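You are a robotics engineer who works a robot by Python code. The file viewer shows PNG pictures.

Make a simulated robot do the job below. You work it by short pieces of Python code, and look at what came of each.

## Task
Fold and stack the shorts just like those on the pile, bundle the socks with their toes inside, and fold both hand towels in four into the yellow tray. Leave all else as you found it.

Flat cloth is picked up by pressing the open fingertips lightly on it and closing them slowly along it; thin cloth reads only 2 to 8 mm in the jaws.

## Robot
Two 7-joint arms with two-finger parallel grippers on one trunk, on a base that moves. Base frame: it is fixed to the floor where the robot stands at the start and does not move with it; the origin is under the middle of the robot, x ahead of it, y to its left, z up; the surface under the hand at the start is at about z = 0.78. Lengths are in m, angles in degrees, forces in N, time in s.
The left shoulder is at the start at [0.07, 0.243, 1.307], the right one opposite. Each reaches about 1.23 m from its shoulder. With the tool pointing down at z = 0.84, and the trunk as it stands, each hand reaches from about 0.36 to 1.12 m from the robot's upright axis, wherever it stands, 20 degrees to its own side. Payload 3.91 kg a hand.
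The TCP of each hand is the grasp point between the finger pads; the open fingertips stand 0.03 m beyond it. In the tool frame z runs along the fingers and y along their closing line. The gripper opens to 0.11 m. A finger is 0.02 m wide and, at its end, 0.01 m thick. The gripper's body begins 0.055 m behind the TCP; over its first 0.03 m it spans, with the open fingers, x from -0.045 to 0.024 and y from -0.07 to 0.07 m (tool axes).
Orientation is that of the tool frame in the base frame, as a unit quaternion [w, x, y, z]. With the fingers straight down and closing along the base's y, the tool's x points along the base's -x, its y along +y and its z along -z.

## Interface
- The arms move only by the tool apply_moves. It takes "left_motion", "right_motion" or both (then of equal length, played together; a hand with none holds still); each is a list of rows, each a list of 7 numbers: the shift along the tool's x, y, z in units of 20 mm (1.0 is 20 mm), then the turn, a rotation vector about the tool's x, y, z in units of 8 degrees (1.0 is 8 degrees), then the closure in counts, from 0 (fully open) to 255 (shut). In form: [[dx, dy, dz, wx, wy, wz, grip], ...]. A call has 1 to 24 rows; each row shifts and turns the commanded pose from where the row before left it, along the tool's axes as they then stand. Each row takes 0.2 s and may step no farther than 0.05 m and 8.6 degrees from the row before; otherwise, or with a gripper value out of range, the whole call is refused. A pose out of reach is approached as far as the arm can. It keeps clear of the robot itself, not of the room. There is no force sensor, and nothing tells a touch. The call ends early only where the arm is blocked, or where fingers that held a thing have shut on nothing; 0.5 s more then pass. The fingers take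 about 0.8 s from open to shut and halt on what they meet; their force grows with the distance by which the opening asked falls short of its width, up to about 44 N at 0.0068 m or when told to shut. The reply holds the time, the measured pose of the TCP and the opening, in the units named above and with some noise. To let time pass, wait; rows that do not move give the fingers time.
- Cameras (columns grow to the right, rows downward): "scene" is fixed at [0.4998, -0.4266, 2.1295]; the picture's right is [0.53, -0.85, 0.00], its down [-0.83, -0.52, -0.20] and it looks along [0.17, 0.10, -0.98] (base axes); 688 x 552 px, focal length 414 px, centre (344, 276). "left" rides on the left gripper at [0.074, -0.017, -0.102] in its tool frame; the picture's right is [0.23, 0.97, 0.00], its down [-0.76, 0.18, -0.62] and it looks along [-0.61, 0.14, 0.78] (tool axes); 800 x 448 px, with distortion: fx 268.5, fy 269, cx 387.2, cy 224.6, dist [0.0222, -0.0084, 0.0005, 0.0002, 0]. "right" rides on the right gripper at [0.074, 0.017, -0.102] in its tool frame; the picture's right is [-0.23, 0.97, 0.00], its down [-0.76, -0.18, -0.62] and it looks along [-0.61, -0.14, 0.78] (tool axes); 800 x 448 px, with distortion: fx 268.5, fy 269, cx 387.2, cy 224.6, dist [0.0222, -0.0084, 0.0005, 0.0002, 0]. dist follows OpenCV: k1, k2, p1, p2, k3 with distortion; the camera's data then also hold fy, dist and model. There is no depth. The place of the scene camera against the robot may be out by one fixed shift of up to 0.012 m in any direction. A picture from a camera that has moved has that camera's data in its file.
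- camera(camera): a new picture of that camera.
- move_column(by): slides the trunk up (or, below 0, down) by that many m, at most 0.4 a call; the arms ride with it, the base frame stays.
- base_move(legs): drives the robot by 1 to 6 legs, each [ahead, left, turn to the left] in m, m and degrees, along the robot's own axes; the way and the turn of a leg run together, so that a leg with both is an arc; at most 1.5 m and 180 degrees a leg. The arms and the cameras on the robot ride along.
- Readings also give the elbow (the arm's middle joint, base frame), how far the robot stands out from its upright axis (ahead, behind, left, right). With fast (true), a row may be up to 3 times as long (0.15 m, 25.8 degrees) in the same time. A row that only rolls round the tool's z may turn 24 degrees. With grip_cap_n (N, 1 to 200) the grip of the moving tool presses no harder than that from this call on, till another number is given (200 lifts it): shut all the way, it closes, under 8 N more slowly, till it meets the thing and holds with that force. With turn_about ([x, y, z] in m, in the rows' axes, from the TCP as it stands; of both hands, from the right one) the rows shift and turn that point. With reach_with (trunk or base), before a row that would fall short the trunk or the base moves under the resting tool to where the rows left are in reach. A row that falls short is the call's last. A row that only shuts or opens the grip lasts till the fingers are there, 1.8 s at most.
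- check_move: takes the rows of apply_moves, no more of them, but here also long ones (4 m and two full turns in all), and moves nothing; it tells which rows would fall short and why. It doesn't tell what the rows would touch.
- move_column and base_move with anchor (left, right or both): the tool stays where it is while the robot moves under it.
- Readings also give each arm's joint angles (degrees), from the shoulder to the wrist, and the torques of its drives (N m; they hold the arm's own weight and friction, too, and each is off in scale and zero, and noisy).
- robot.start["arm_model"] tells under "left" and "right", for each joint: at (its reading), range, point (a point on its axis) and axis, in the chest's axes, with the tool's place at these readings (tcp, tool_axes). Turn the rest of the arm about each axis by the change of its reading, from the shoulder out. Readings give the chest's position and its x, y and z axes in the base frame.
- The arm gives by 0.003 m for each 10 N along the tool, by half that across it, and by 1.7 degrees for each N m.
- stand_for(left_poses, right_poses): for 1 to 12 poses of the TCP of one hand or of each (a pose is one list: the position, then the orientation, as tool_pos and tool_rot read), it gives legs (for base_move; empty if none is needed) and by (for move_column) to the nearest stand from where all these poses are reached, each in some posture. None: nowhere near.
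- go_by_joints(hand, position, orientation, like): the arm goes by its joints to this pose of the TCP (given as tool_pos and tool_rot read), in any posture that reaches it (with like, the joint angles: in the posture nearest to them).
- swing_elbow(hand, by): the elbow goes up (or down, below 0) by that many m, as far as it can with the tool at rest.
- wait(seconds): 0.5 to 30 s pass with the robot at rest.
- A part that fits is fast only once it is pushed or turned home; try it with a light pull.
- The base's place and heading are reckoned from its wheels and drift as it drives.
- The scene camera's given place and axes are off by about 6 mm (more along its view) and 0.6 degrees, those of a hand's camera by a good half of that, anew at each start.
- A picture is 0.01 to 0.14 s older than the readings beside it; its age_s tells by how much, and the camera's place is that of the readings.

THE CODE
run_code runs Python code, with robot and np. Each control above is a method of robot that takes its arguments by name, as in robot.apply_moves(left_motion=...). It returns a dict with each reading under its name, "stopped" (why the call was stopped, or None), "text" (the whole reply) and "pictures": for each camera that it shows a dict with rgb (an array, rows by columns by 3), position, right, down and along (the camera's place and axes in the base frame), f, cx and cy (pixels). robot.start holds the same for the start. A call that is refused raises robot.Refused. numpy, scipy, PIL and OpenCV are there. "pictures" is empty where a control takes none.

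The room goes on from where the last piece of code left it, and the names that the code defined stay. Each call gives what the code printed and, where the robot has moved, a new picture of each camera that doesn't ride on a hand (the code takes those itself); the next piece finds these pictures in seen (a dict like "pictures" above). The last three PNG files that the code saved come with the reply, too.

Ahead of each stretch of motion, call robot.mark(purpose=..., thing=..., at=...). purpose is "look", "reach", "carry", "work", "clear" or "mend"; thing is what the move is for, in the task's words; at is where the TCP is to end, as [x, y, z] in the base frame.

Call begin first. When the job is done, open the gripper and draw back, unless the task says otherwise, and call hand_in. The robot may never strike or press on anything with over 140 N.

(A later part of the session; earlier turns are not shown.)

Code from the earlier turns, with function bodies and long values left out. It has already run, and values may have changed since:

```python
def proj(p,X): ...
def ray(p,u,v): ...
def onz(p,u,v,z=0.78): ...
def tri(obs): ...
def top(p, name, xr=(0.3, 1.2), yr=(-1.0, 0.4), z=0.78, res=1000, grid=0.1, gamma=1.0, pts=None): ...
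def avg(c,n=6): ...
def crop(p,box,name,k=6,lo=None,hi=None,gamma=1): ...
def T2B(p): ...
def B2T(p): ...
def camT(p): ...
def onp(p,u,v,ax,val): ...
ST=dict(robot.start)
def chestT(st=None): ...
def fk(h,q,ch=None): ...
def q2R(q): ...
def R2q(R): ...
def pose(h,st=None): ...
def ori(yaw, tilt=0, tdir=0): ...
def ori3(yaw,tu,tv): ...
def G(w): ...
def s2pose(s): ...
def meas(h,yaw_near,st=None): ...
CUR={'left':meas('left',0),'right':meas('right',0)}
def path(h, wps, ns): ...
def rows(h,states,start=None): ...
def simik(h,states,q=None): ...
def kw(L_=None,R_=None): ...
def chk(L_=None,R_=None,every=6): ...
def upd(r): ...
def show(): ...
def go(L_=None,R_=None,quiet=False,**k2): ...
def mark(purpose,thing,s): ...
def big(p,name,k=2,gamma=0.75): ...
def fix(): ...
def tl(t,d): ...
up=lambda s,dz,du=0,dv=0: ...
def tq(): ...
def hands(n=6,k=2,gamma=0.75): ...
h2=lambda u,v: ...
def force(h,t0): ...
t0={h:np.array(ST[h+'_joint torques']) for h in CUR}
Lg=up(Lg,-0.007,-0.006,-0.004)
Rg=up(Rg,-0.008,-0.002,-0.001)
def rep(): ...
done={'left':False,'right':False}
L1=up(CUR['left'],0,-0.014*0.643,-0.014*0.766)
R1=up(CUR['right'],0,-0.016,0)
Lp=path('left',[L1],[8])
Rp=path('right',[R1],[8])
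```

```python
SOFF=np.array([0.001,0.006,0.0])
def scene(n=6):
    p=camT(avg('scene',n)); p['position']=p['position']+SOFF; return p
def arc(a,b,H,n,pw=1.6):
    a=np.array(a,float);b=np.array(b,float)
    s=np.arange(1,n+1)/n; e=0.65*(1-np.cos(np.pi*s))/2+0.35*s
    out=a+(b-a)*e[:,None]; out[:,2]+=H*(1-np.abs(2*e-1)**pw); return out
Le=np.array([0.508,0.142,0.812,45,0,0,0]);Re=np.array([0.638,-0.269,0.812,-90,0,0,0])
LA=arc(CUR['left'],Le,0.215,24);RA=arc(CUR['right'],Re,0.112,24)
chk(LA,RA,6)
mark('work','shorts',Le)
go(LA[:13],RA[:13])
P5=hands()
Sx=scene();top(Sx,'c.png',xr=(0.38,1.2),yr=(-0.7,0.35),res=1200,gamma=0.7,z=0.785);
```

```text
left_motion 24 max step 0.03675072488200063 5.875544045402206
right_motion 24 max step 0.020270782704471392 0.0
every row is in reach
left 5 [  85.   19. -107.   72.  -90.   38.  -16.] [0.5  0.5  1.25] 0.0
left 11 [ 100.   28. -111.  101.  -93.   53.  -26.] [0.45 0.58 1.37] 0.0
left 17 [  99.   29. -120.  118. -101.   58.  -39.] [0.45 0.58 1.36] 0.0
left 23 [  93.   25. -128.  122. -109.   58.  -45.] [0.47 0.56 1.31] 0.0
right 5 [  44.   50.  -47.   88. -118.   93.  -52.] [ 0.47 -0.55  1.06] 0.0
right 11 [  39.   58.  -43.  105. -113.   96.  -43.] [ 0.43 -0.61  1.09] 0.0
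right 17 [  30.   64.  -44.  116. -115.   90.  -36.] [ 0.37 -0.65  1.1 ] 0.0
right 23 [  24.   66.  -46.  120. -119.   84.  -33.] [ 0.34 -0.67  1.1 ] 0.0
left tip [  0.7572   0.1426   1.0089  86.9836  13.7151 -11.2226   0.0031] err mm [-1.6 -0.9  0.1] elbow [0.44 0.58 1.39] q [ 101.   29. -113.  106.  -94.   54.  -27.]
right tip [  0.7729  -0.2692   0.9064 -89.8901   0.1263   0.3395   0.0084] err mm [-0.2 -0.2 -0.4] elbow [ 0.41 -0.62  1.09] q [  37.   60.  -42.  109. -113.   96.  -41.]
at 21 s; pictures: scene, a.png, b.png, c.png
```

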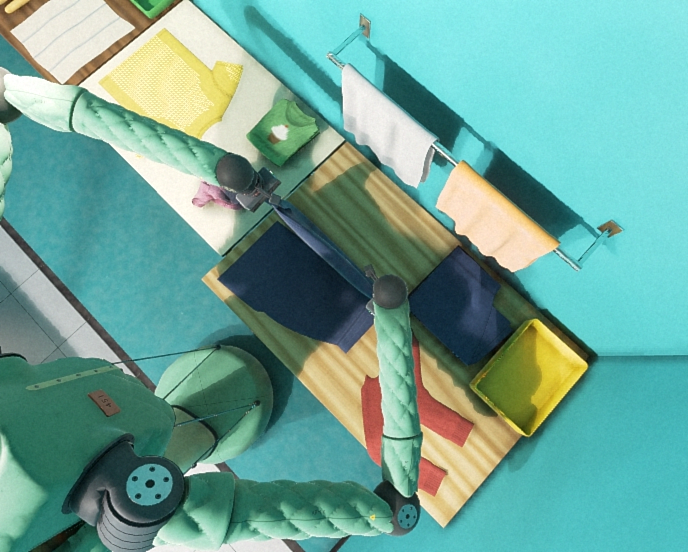

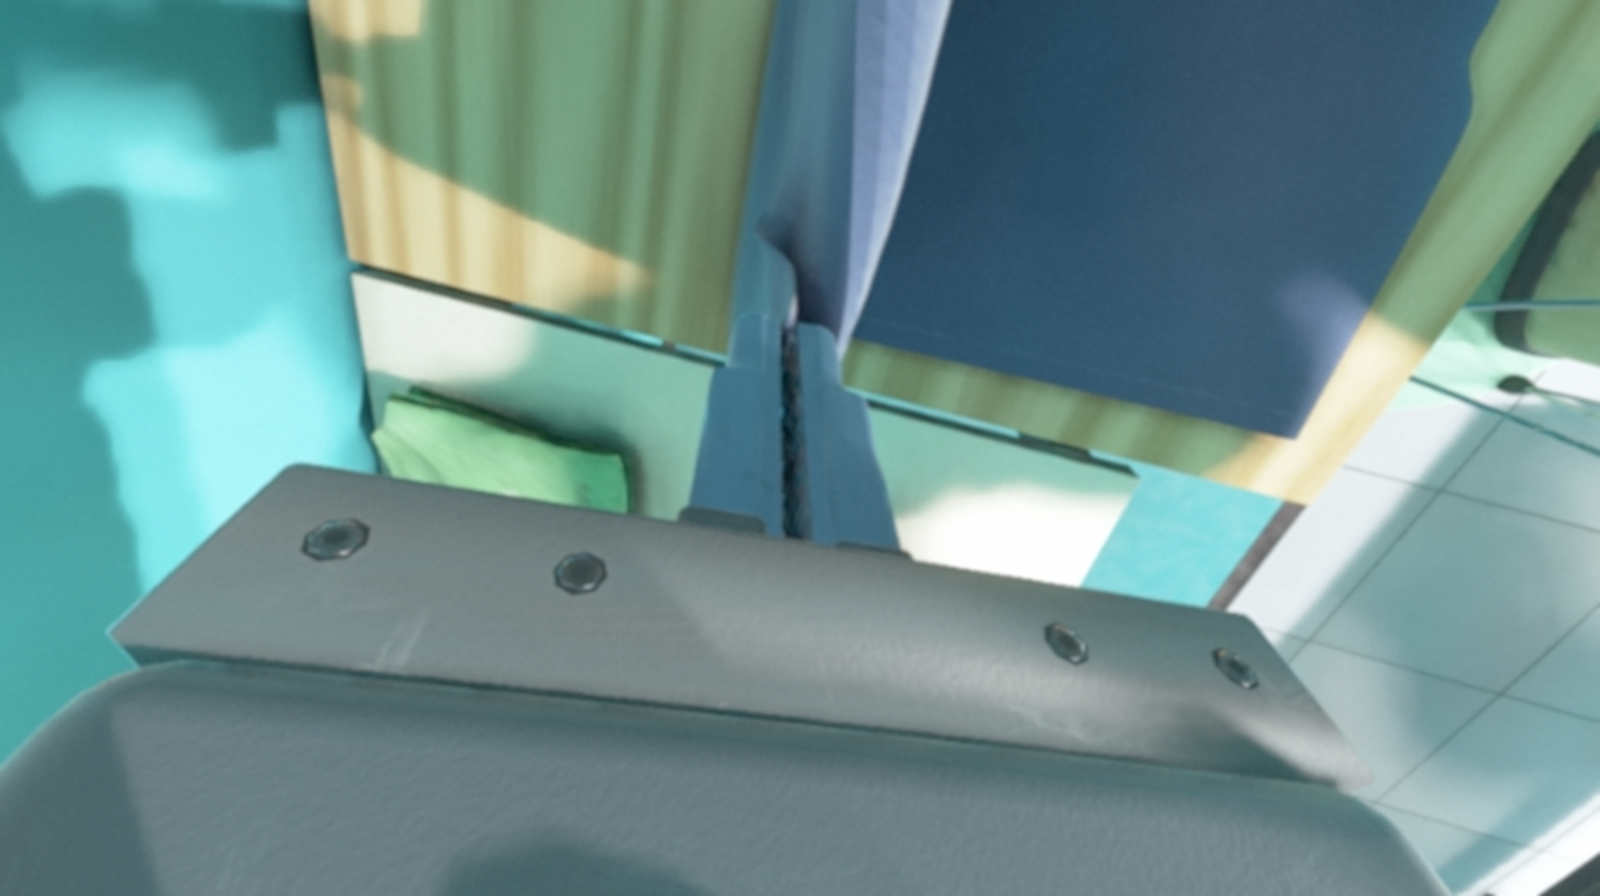

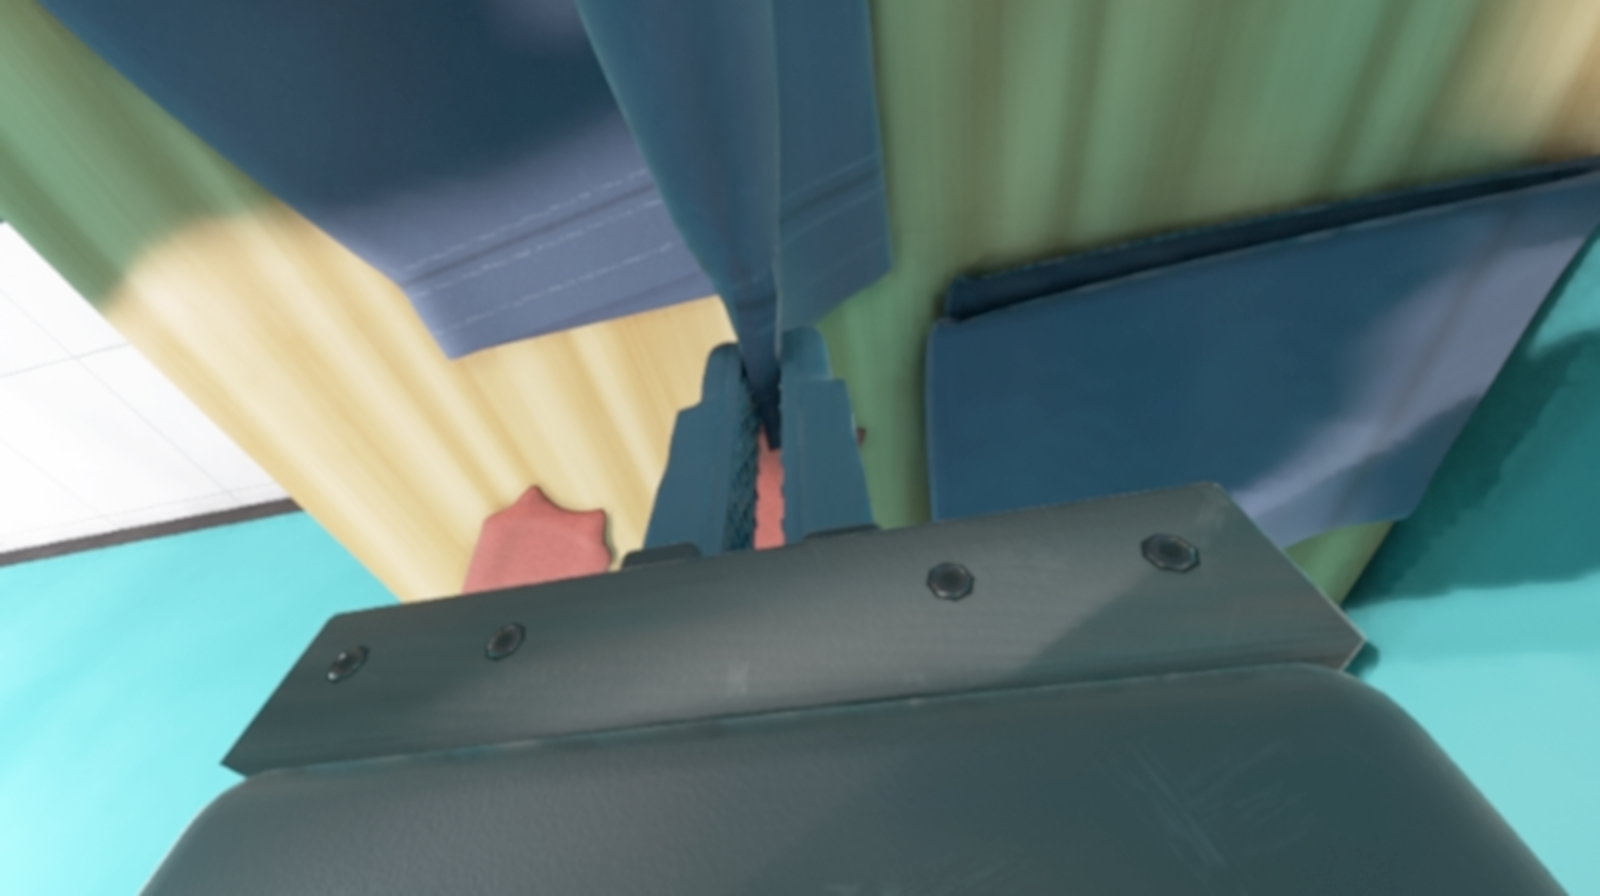

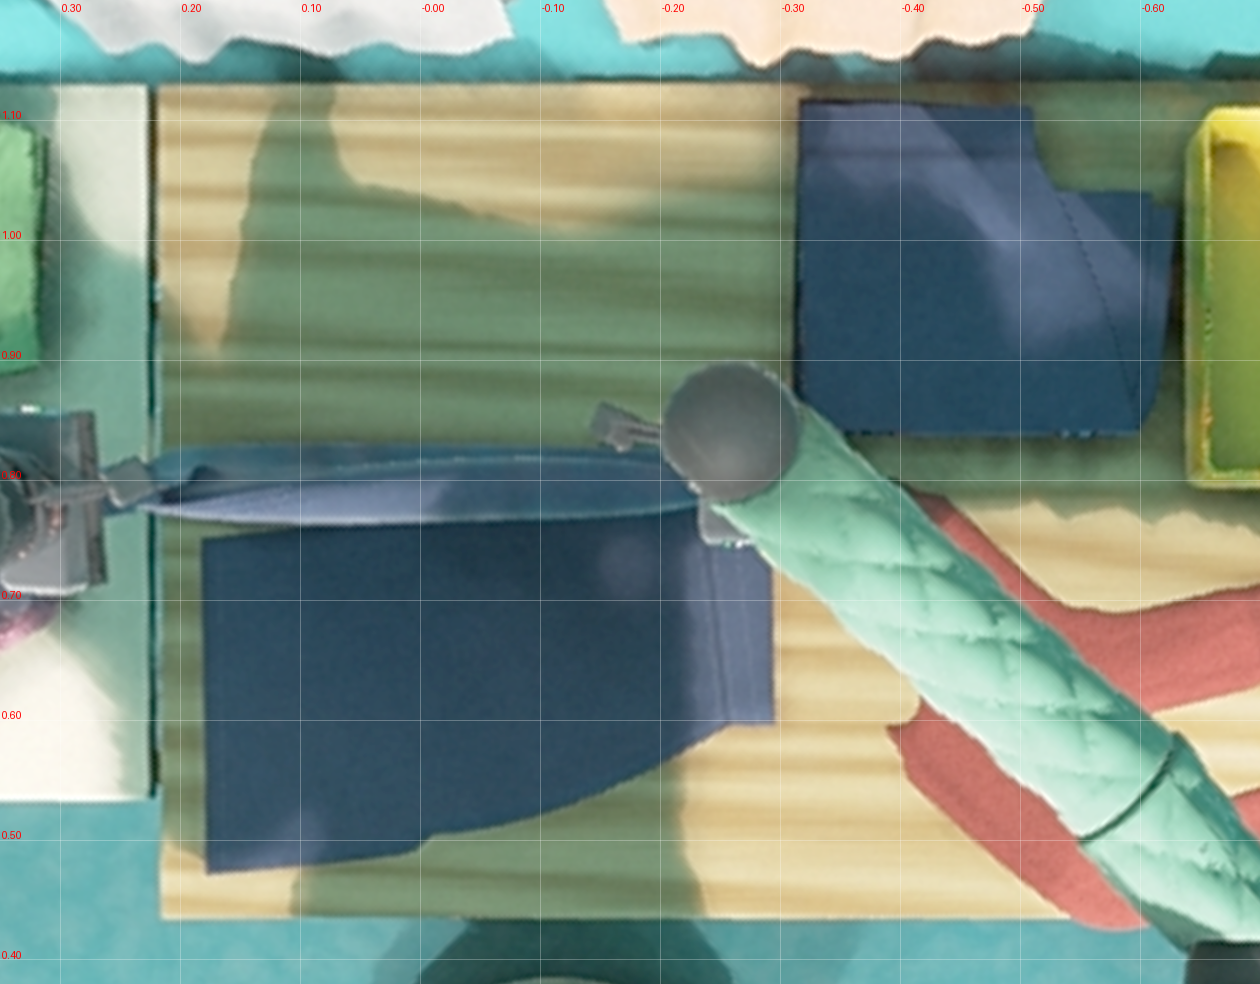

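```python
cl=onz(P5['left'],*h2(1298,438),0.786);cr=onz(P5['right'],*h2(451,359),0.792);print(cl,cr)
Le=np.array([cl[0]+0.034,cl[1]-0.043,0.806,47,0,0,0]);Re=np.array([cr[0]+0.043,cr[1]+0.021,0.812,-90,0,0,0]);print(Le,Re)
w=np.linspace(0,1,12)[1:,None]
Lp=LA[13:]+(Le-LA[-1])*w;Rp=RA[13:]+(Re-RA[-1])*w
go(Lp,Rp)
P6=hands()
Sx=scene();top(Sx,'c.png',xr=(0.38,1.2),yr=(-0.7,0.35),res=1200,gamma=0.7,z=0.785);
```

```text
[0.4605 0.1753 0.786 ] [ 0.5968 -0.291   0.792 ]
[ 0.4945  0.1323  0.806  47.      0.      0.      0.    ] [  0.6398  -0.27     0.812  -90.       0.       0.       0.    ]
left tip [ 0.4937  0.1317  0.8055 47.1131  0.0567 -0.0996  0.0031] err mm [-0.8 -0.6 -0.5] elbow [0.47 0.55 1.31] q [  93.   24. -129.  124. -112.   58.  -40.]
right tip [  0.6401  -0.2697   0.8116 -89.8901  -0.0347   0.3221   0.0084] err mm [ 0.2  0.4 -0.4] elbow [ 0.34 -0.67  1.1 ] q [  23.   66.  -45.  121. -119.   85.  -32.]
at 24 s; pictures: scene, a.png, b.png, c.png
```

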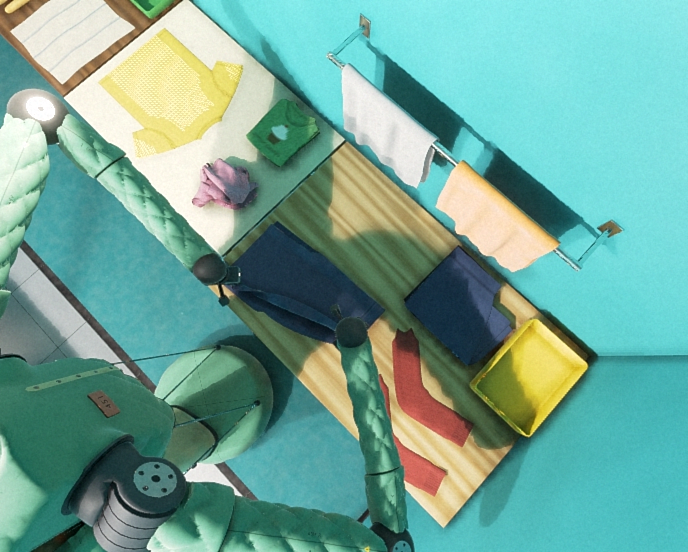

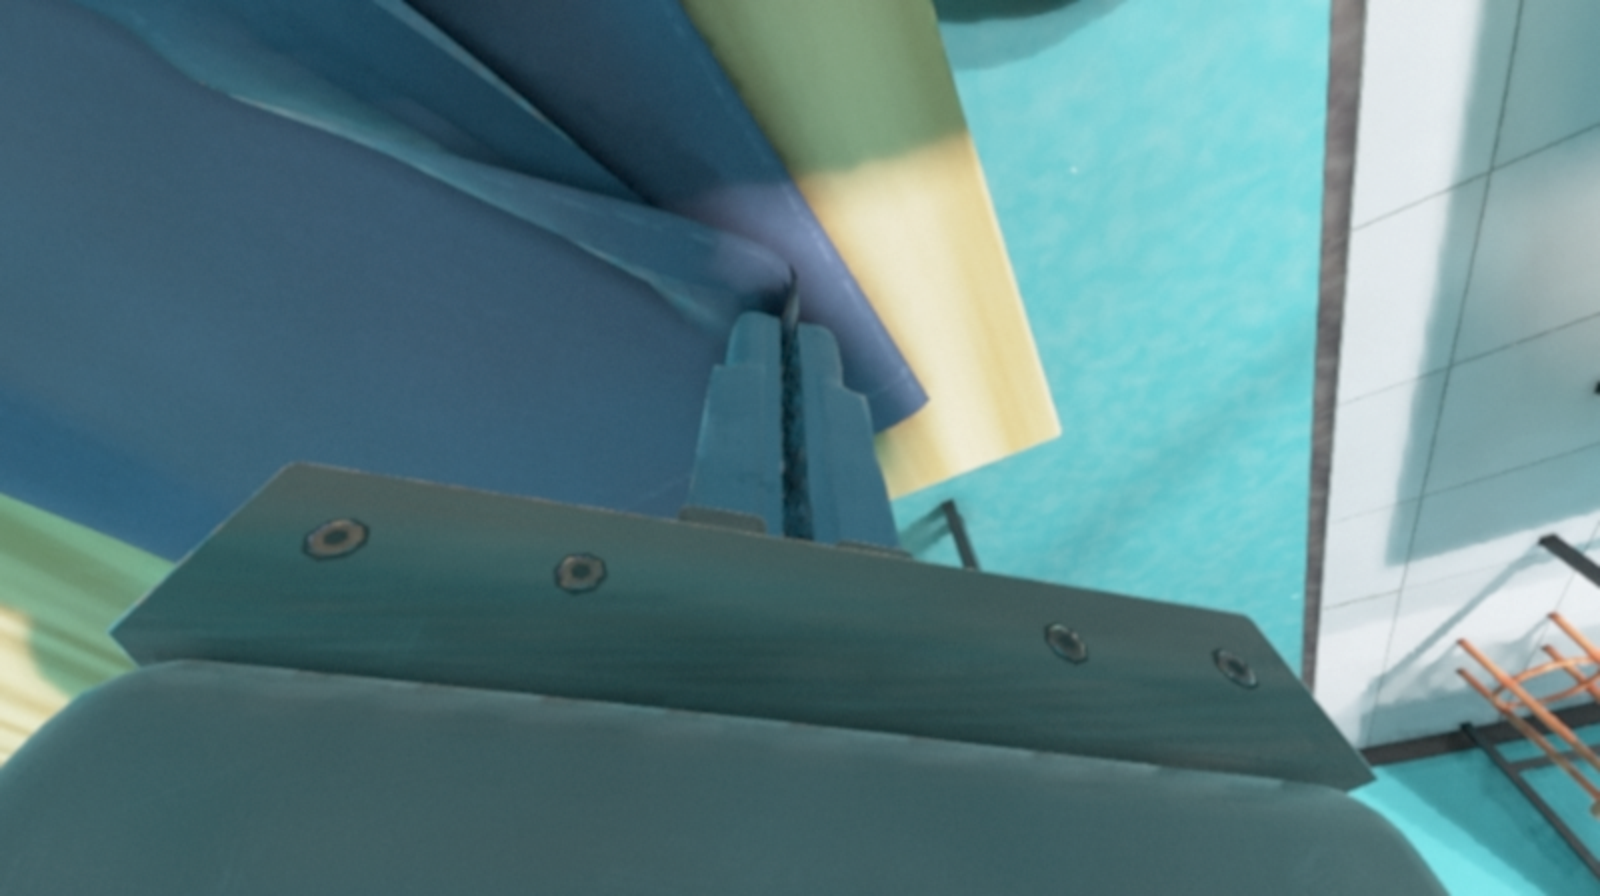

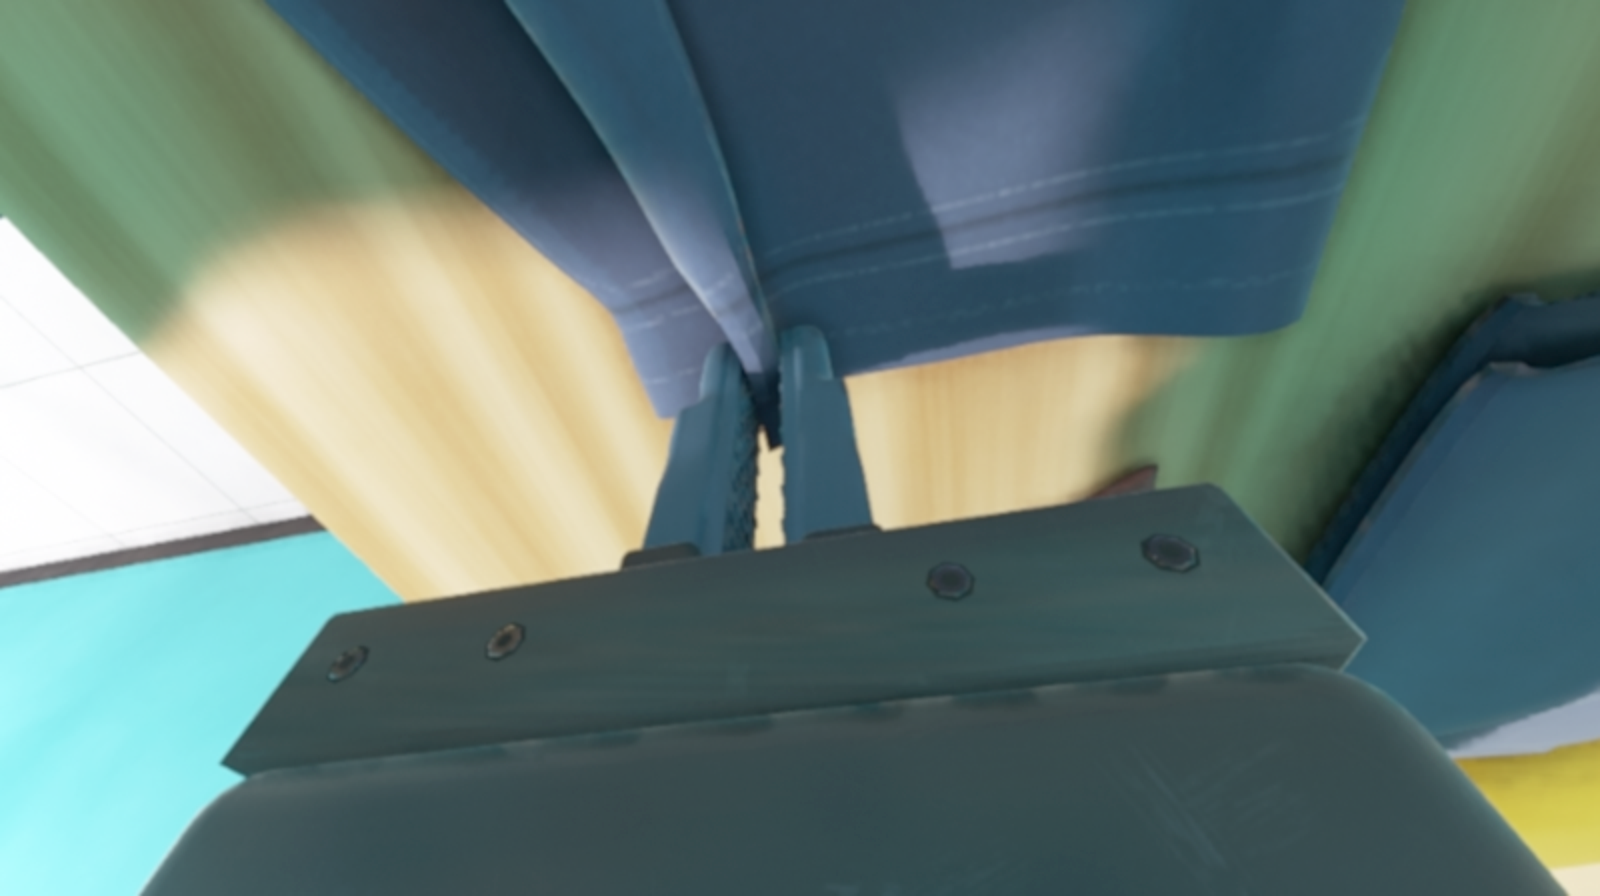

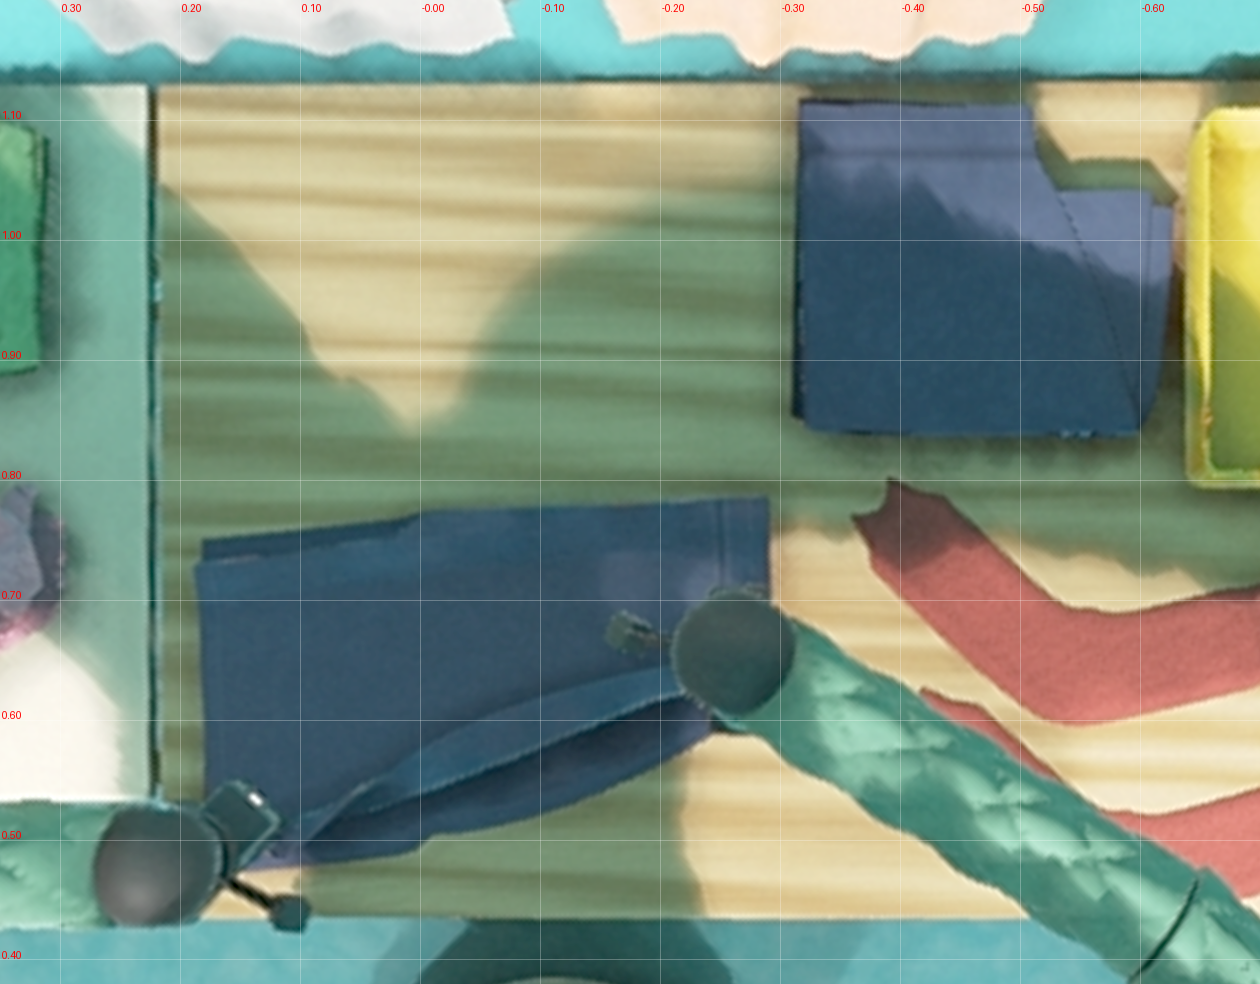

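```python
Le2=up(CUR['left'],-0.008,0.004,0.002);Re2=up(CUR['right'],-0.005,0.002,0)
L2=up(Le2,0,-0.022,0.02);L2[6]=0.05
R2=up(Re2,0,-0.03,0);R2[6]=0.055
mark('work','shorts',L2)
go(path('left',[Le2,L2],[2,6]),path('right',[Re2,R2],[2,6]))
P6=hands()
Sx=scene();top(Sx,'c.png',xr=(0.38,0.9),yr=(-0.45,0.3),res=2000,gamma=0.6,z=0.785);
```

```text
left tip [ 0.4759  0.1542  0.7968 46.8602  0.0997  0.0565  0.0501] err mm [-0.6 -0.1 -1.2] elbow [0.45 0.58 1.28] q [  90.   29. -127.  126. -115.   61.  -41.]
right tip [  0.6115  -0.2697   0.8065 -89.818    0.1437   0.1786   0.0554] err mm [-0.3  0.3 -0.5] elbow [ 0.33 -0.68  1.1 ] q [  21.   68.  -45.  124. -120.   84.  -30.]
at 27 s; pictures: scene, a.png, b.png, c.png
```

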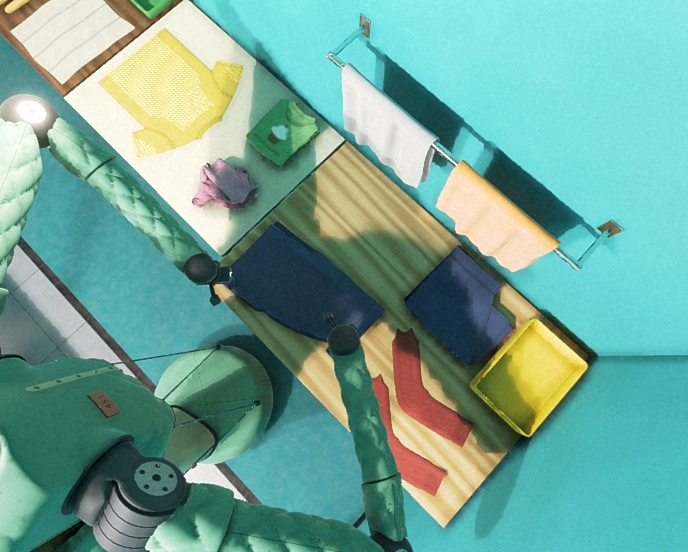

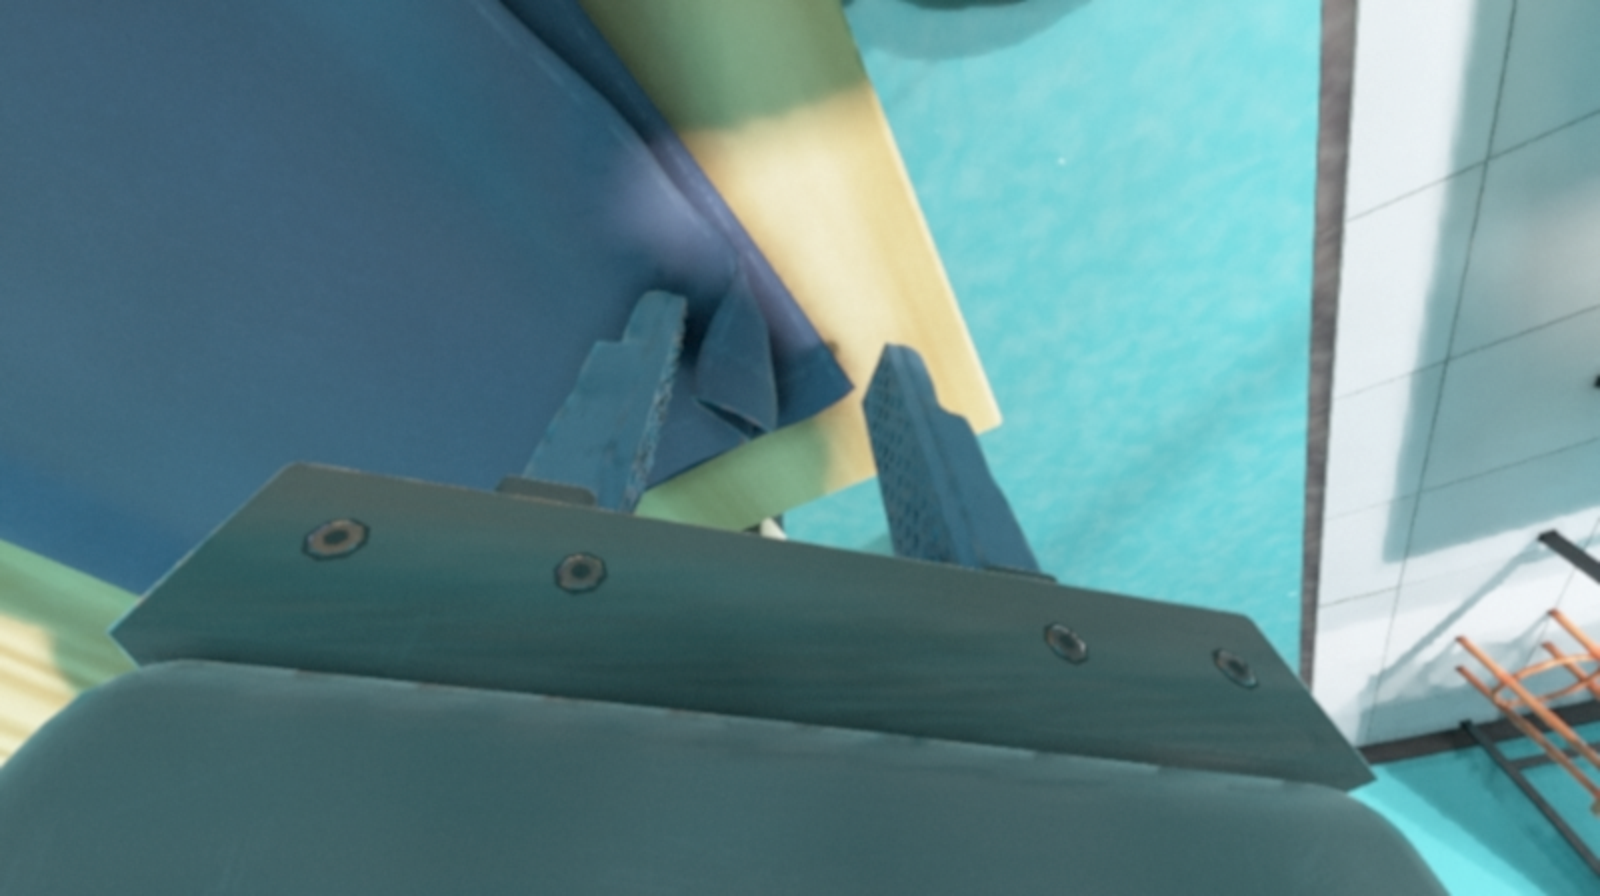

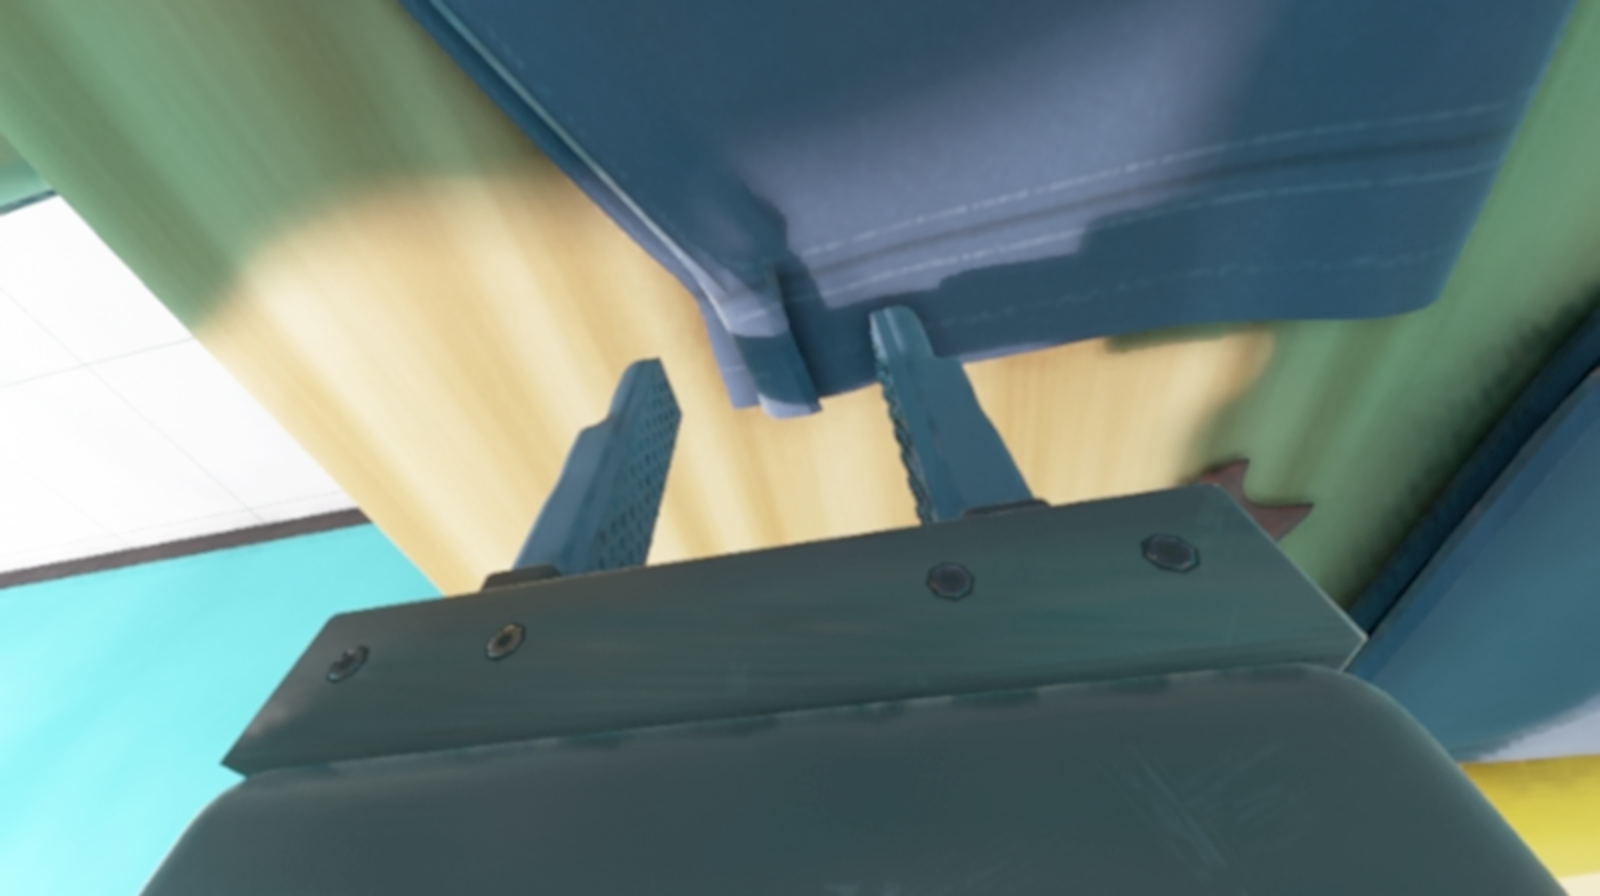

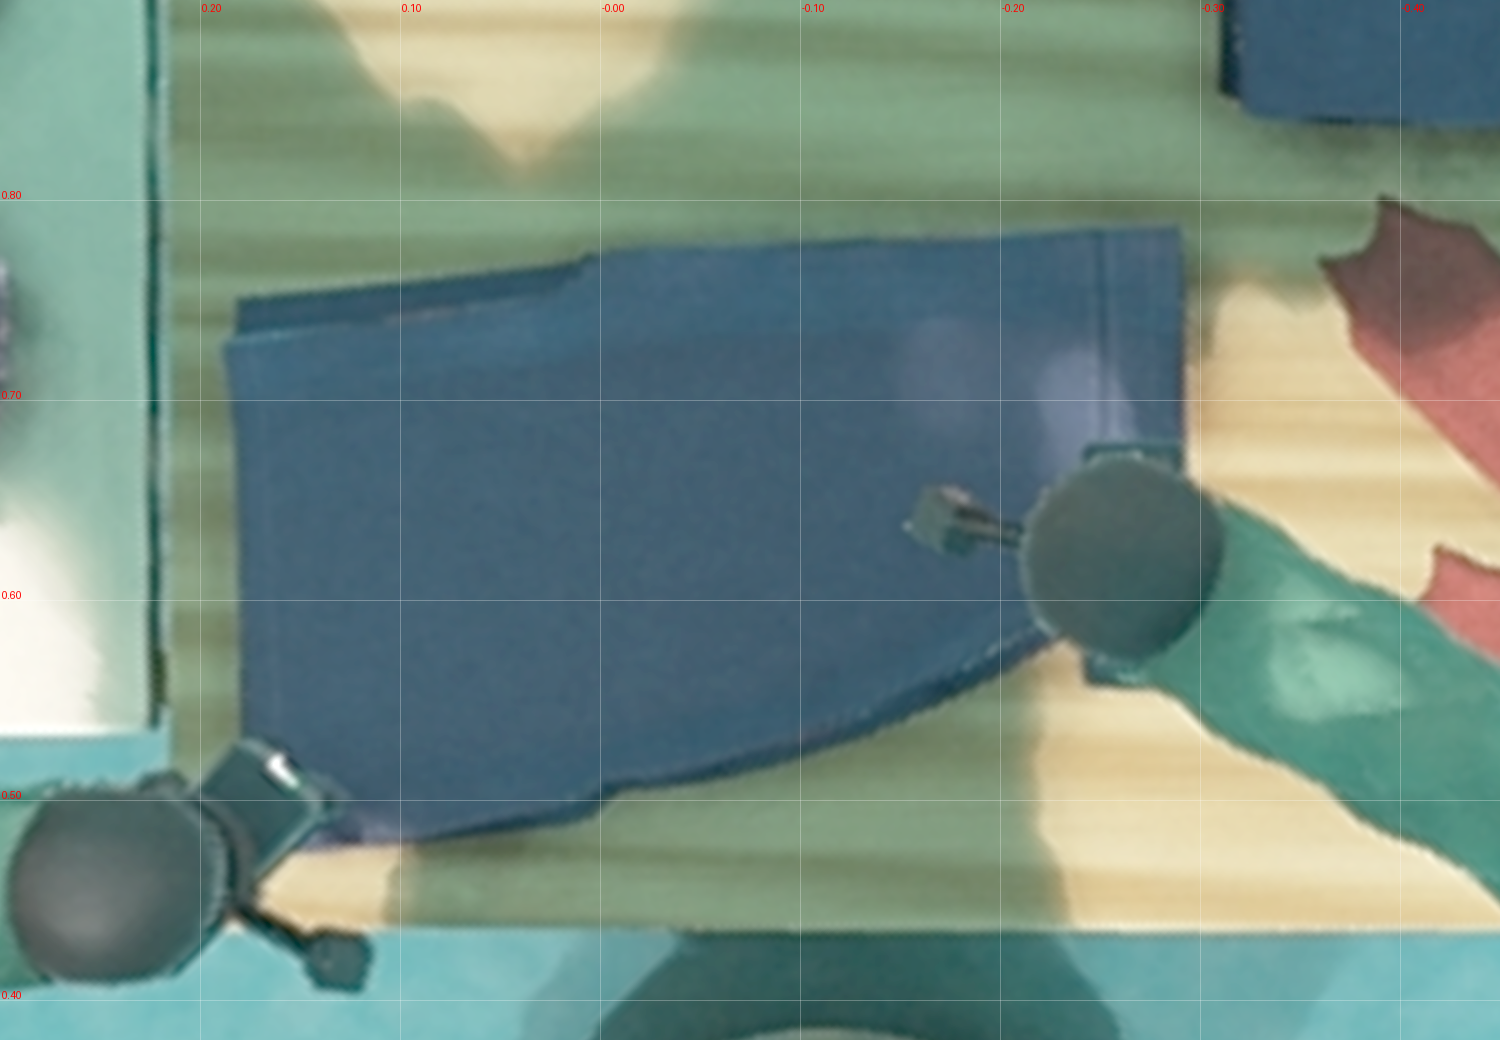

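```python
a=CUR['left'];b=CUR['right']
Lp=path('left',[up(a,-0.005,-0.005,0.005),up(a,-0.006,-0.038,0.036),up(a,0.04,-0.045,0.04)],[2,6,3])
Rp=path('right',[up(b,-0.007,-0.005,0),up(b,-0.008,-0.052,0),up(b,0.04,-0.058,0.005)],[2,6,3])
mark('work','shorts',Lp[-1])
go(Lp,Rp)
P6=hands()
Sx=scene();top(Sx,'c.png',xr=(0.38,0.9),yr=(-0.45,0.3),res=2000,gamma=0.6,z=0.785);
```

```text
left tip [ 0.4305  0.1943  0.8367 46.8602  0.0997  0.0565  0.0501] err mm [-1.  -0.  -1.3] elbow [0.39 0.64 1.28] q [  90.   37. -125.  134. -117.   65.  -42.]
right tip [  0.5537  -0.2651   0.8462 -89.818    0.1437   0.1786   0.0554] err mm [-0.1 -0.1 -0.8] elbow [ 0.31 -0.7   1.14] q [  19.   73.  -44.  132. -119.   84.  -25.]
at 30 s; pictures: scene, a.png, b.png, c.png
```

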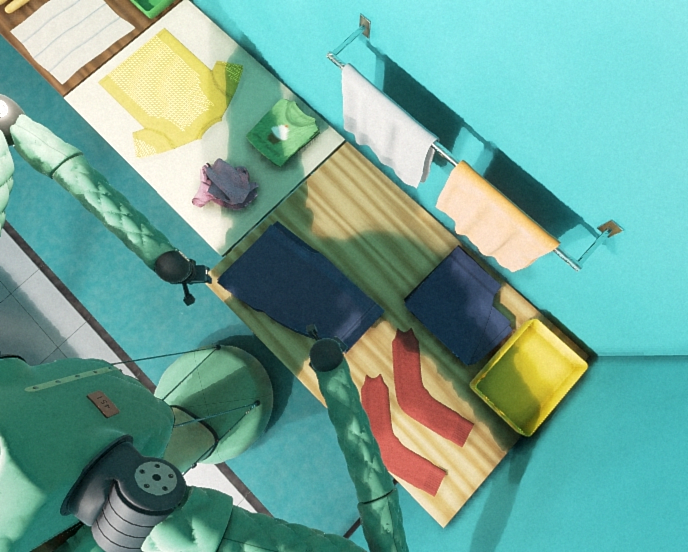

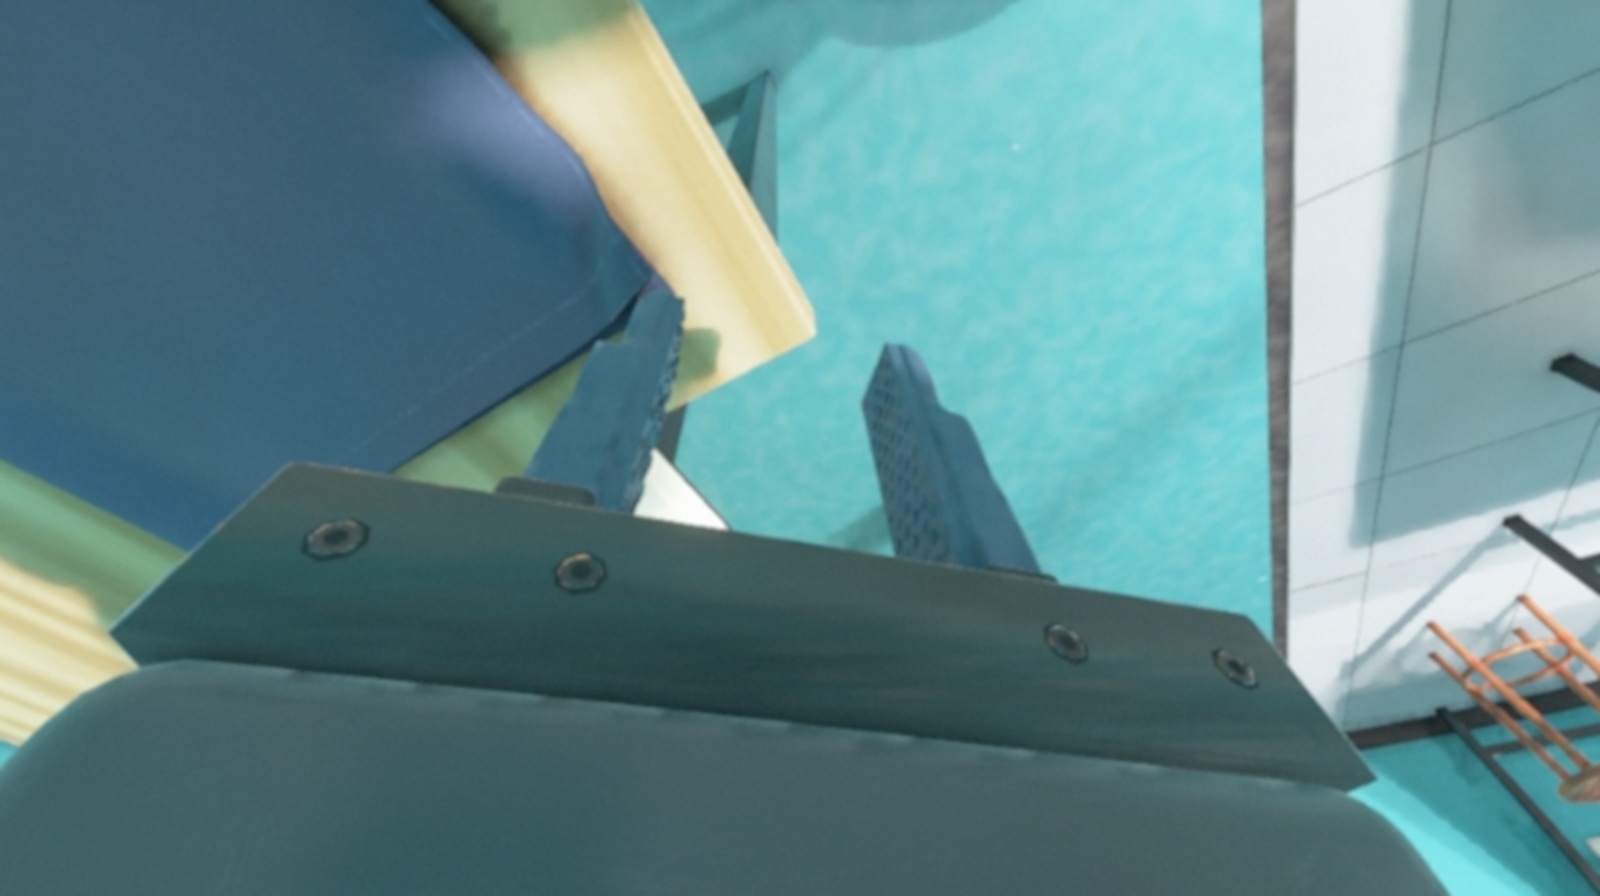

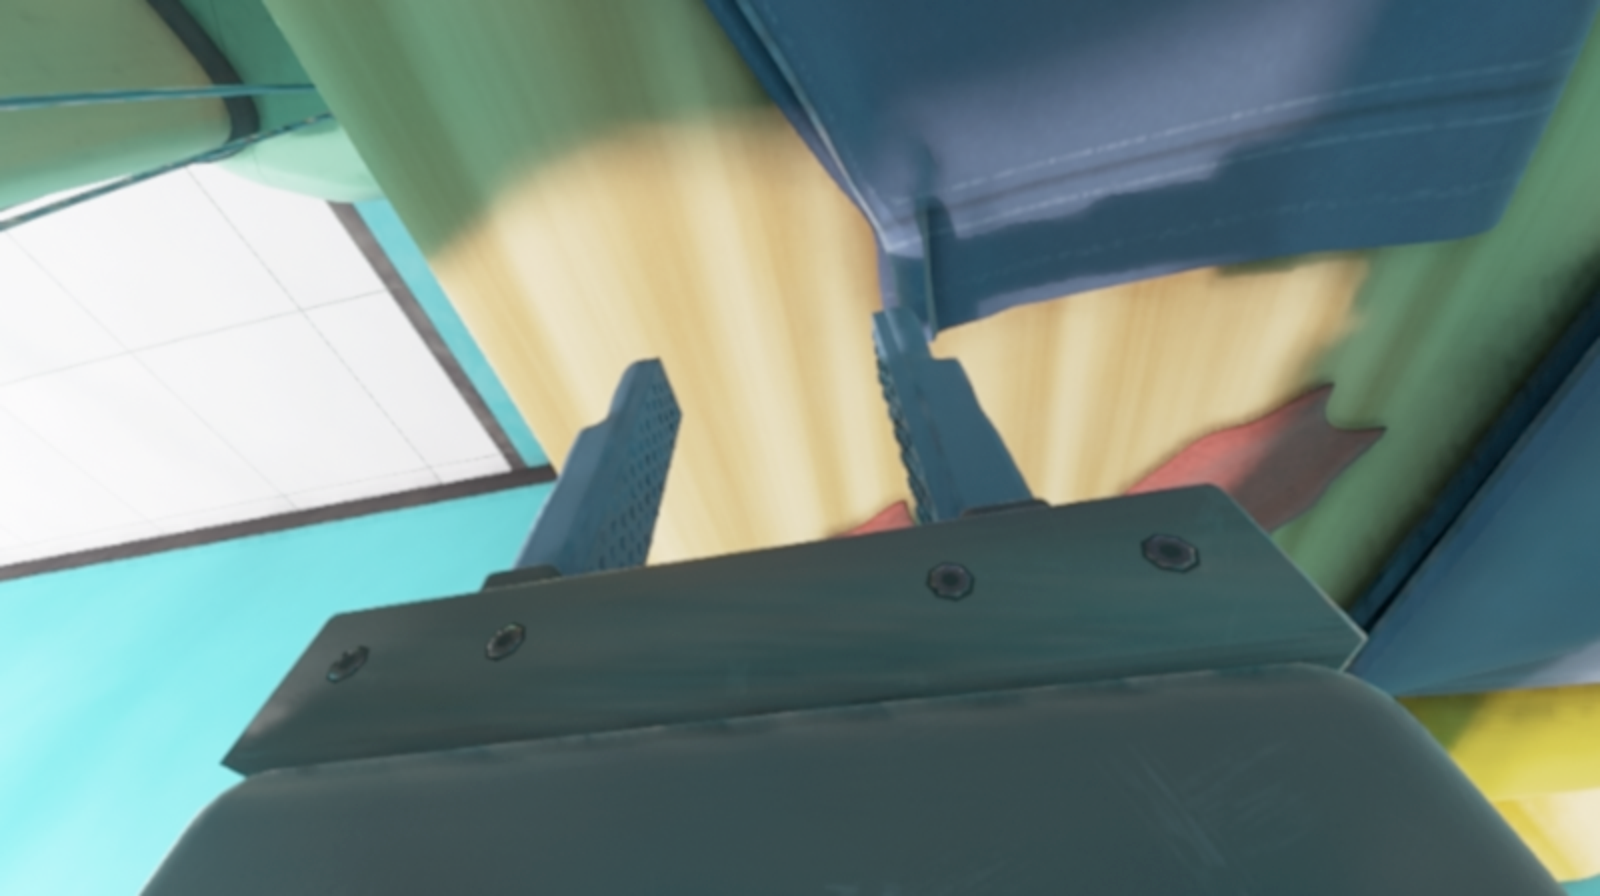

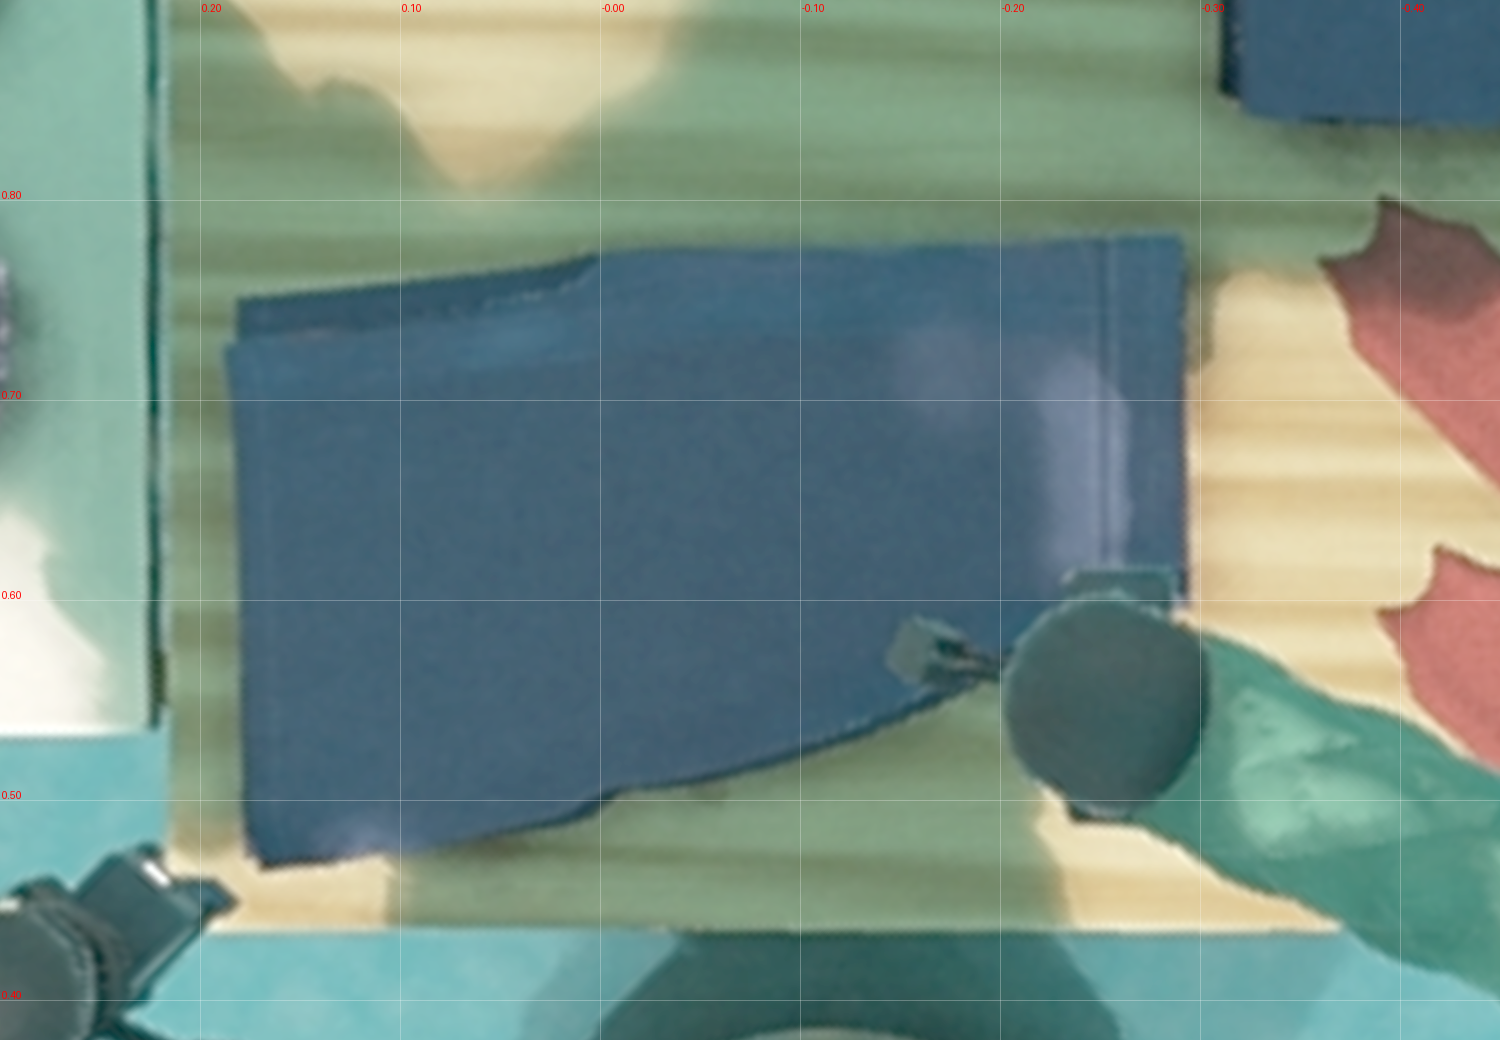

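```python
Lg=np.array([0.732,-0.019,0.83,180,0,0,0.076]);Rg=np.array([0.548,-0.019,0.83,-180,0,0,0.076])
Lp=path('left',[[0.64,0.12,0.875,115,0,0,0.065],Lg],[9,9]);Rp=path('right',[[0.535,-0.17,0.865,-130,0,0,0.065],Rg],[9,9])
Lp[:,3]=np.linspace(47,180,19)[1:]
chk(Lp,Rp,6)
```

```text
left_motion 18 max step 0.03071119762168989 7.388888888888909
right_motion 18 max step 0.020906002381527077 6.055479347660419
every row is in reach
left 5 [  89.   30. -114.  116. -102.   69.  -12.] [0.44 0.59 1.28] 0.0
left 11 [  85.   20. -108.  101.  -98.   72.   26.] [0.49 0.52 1.25] 0.0
left 17 [  80.    9. -106.   87.  -99.   73.   69.] [0.53 0.41 1.2 ] 0.0
right 5 [  20.   65.  -43.  134. -121.   93.    5.] [ 0.33 -0.66  1.08] 0.0
right 11 [  22.   52.  -43.  133. -126.  103.   38.] [ 0.36 -0.59  0.99] 0.0
right 17 [  22.   35.  -44.  126. -136.  112.   71.] [ 0.37 -0.46  0.89] 0.0
at 30 s; pictures: scene
```

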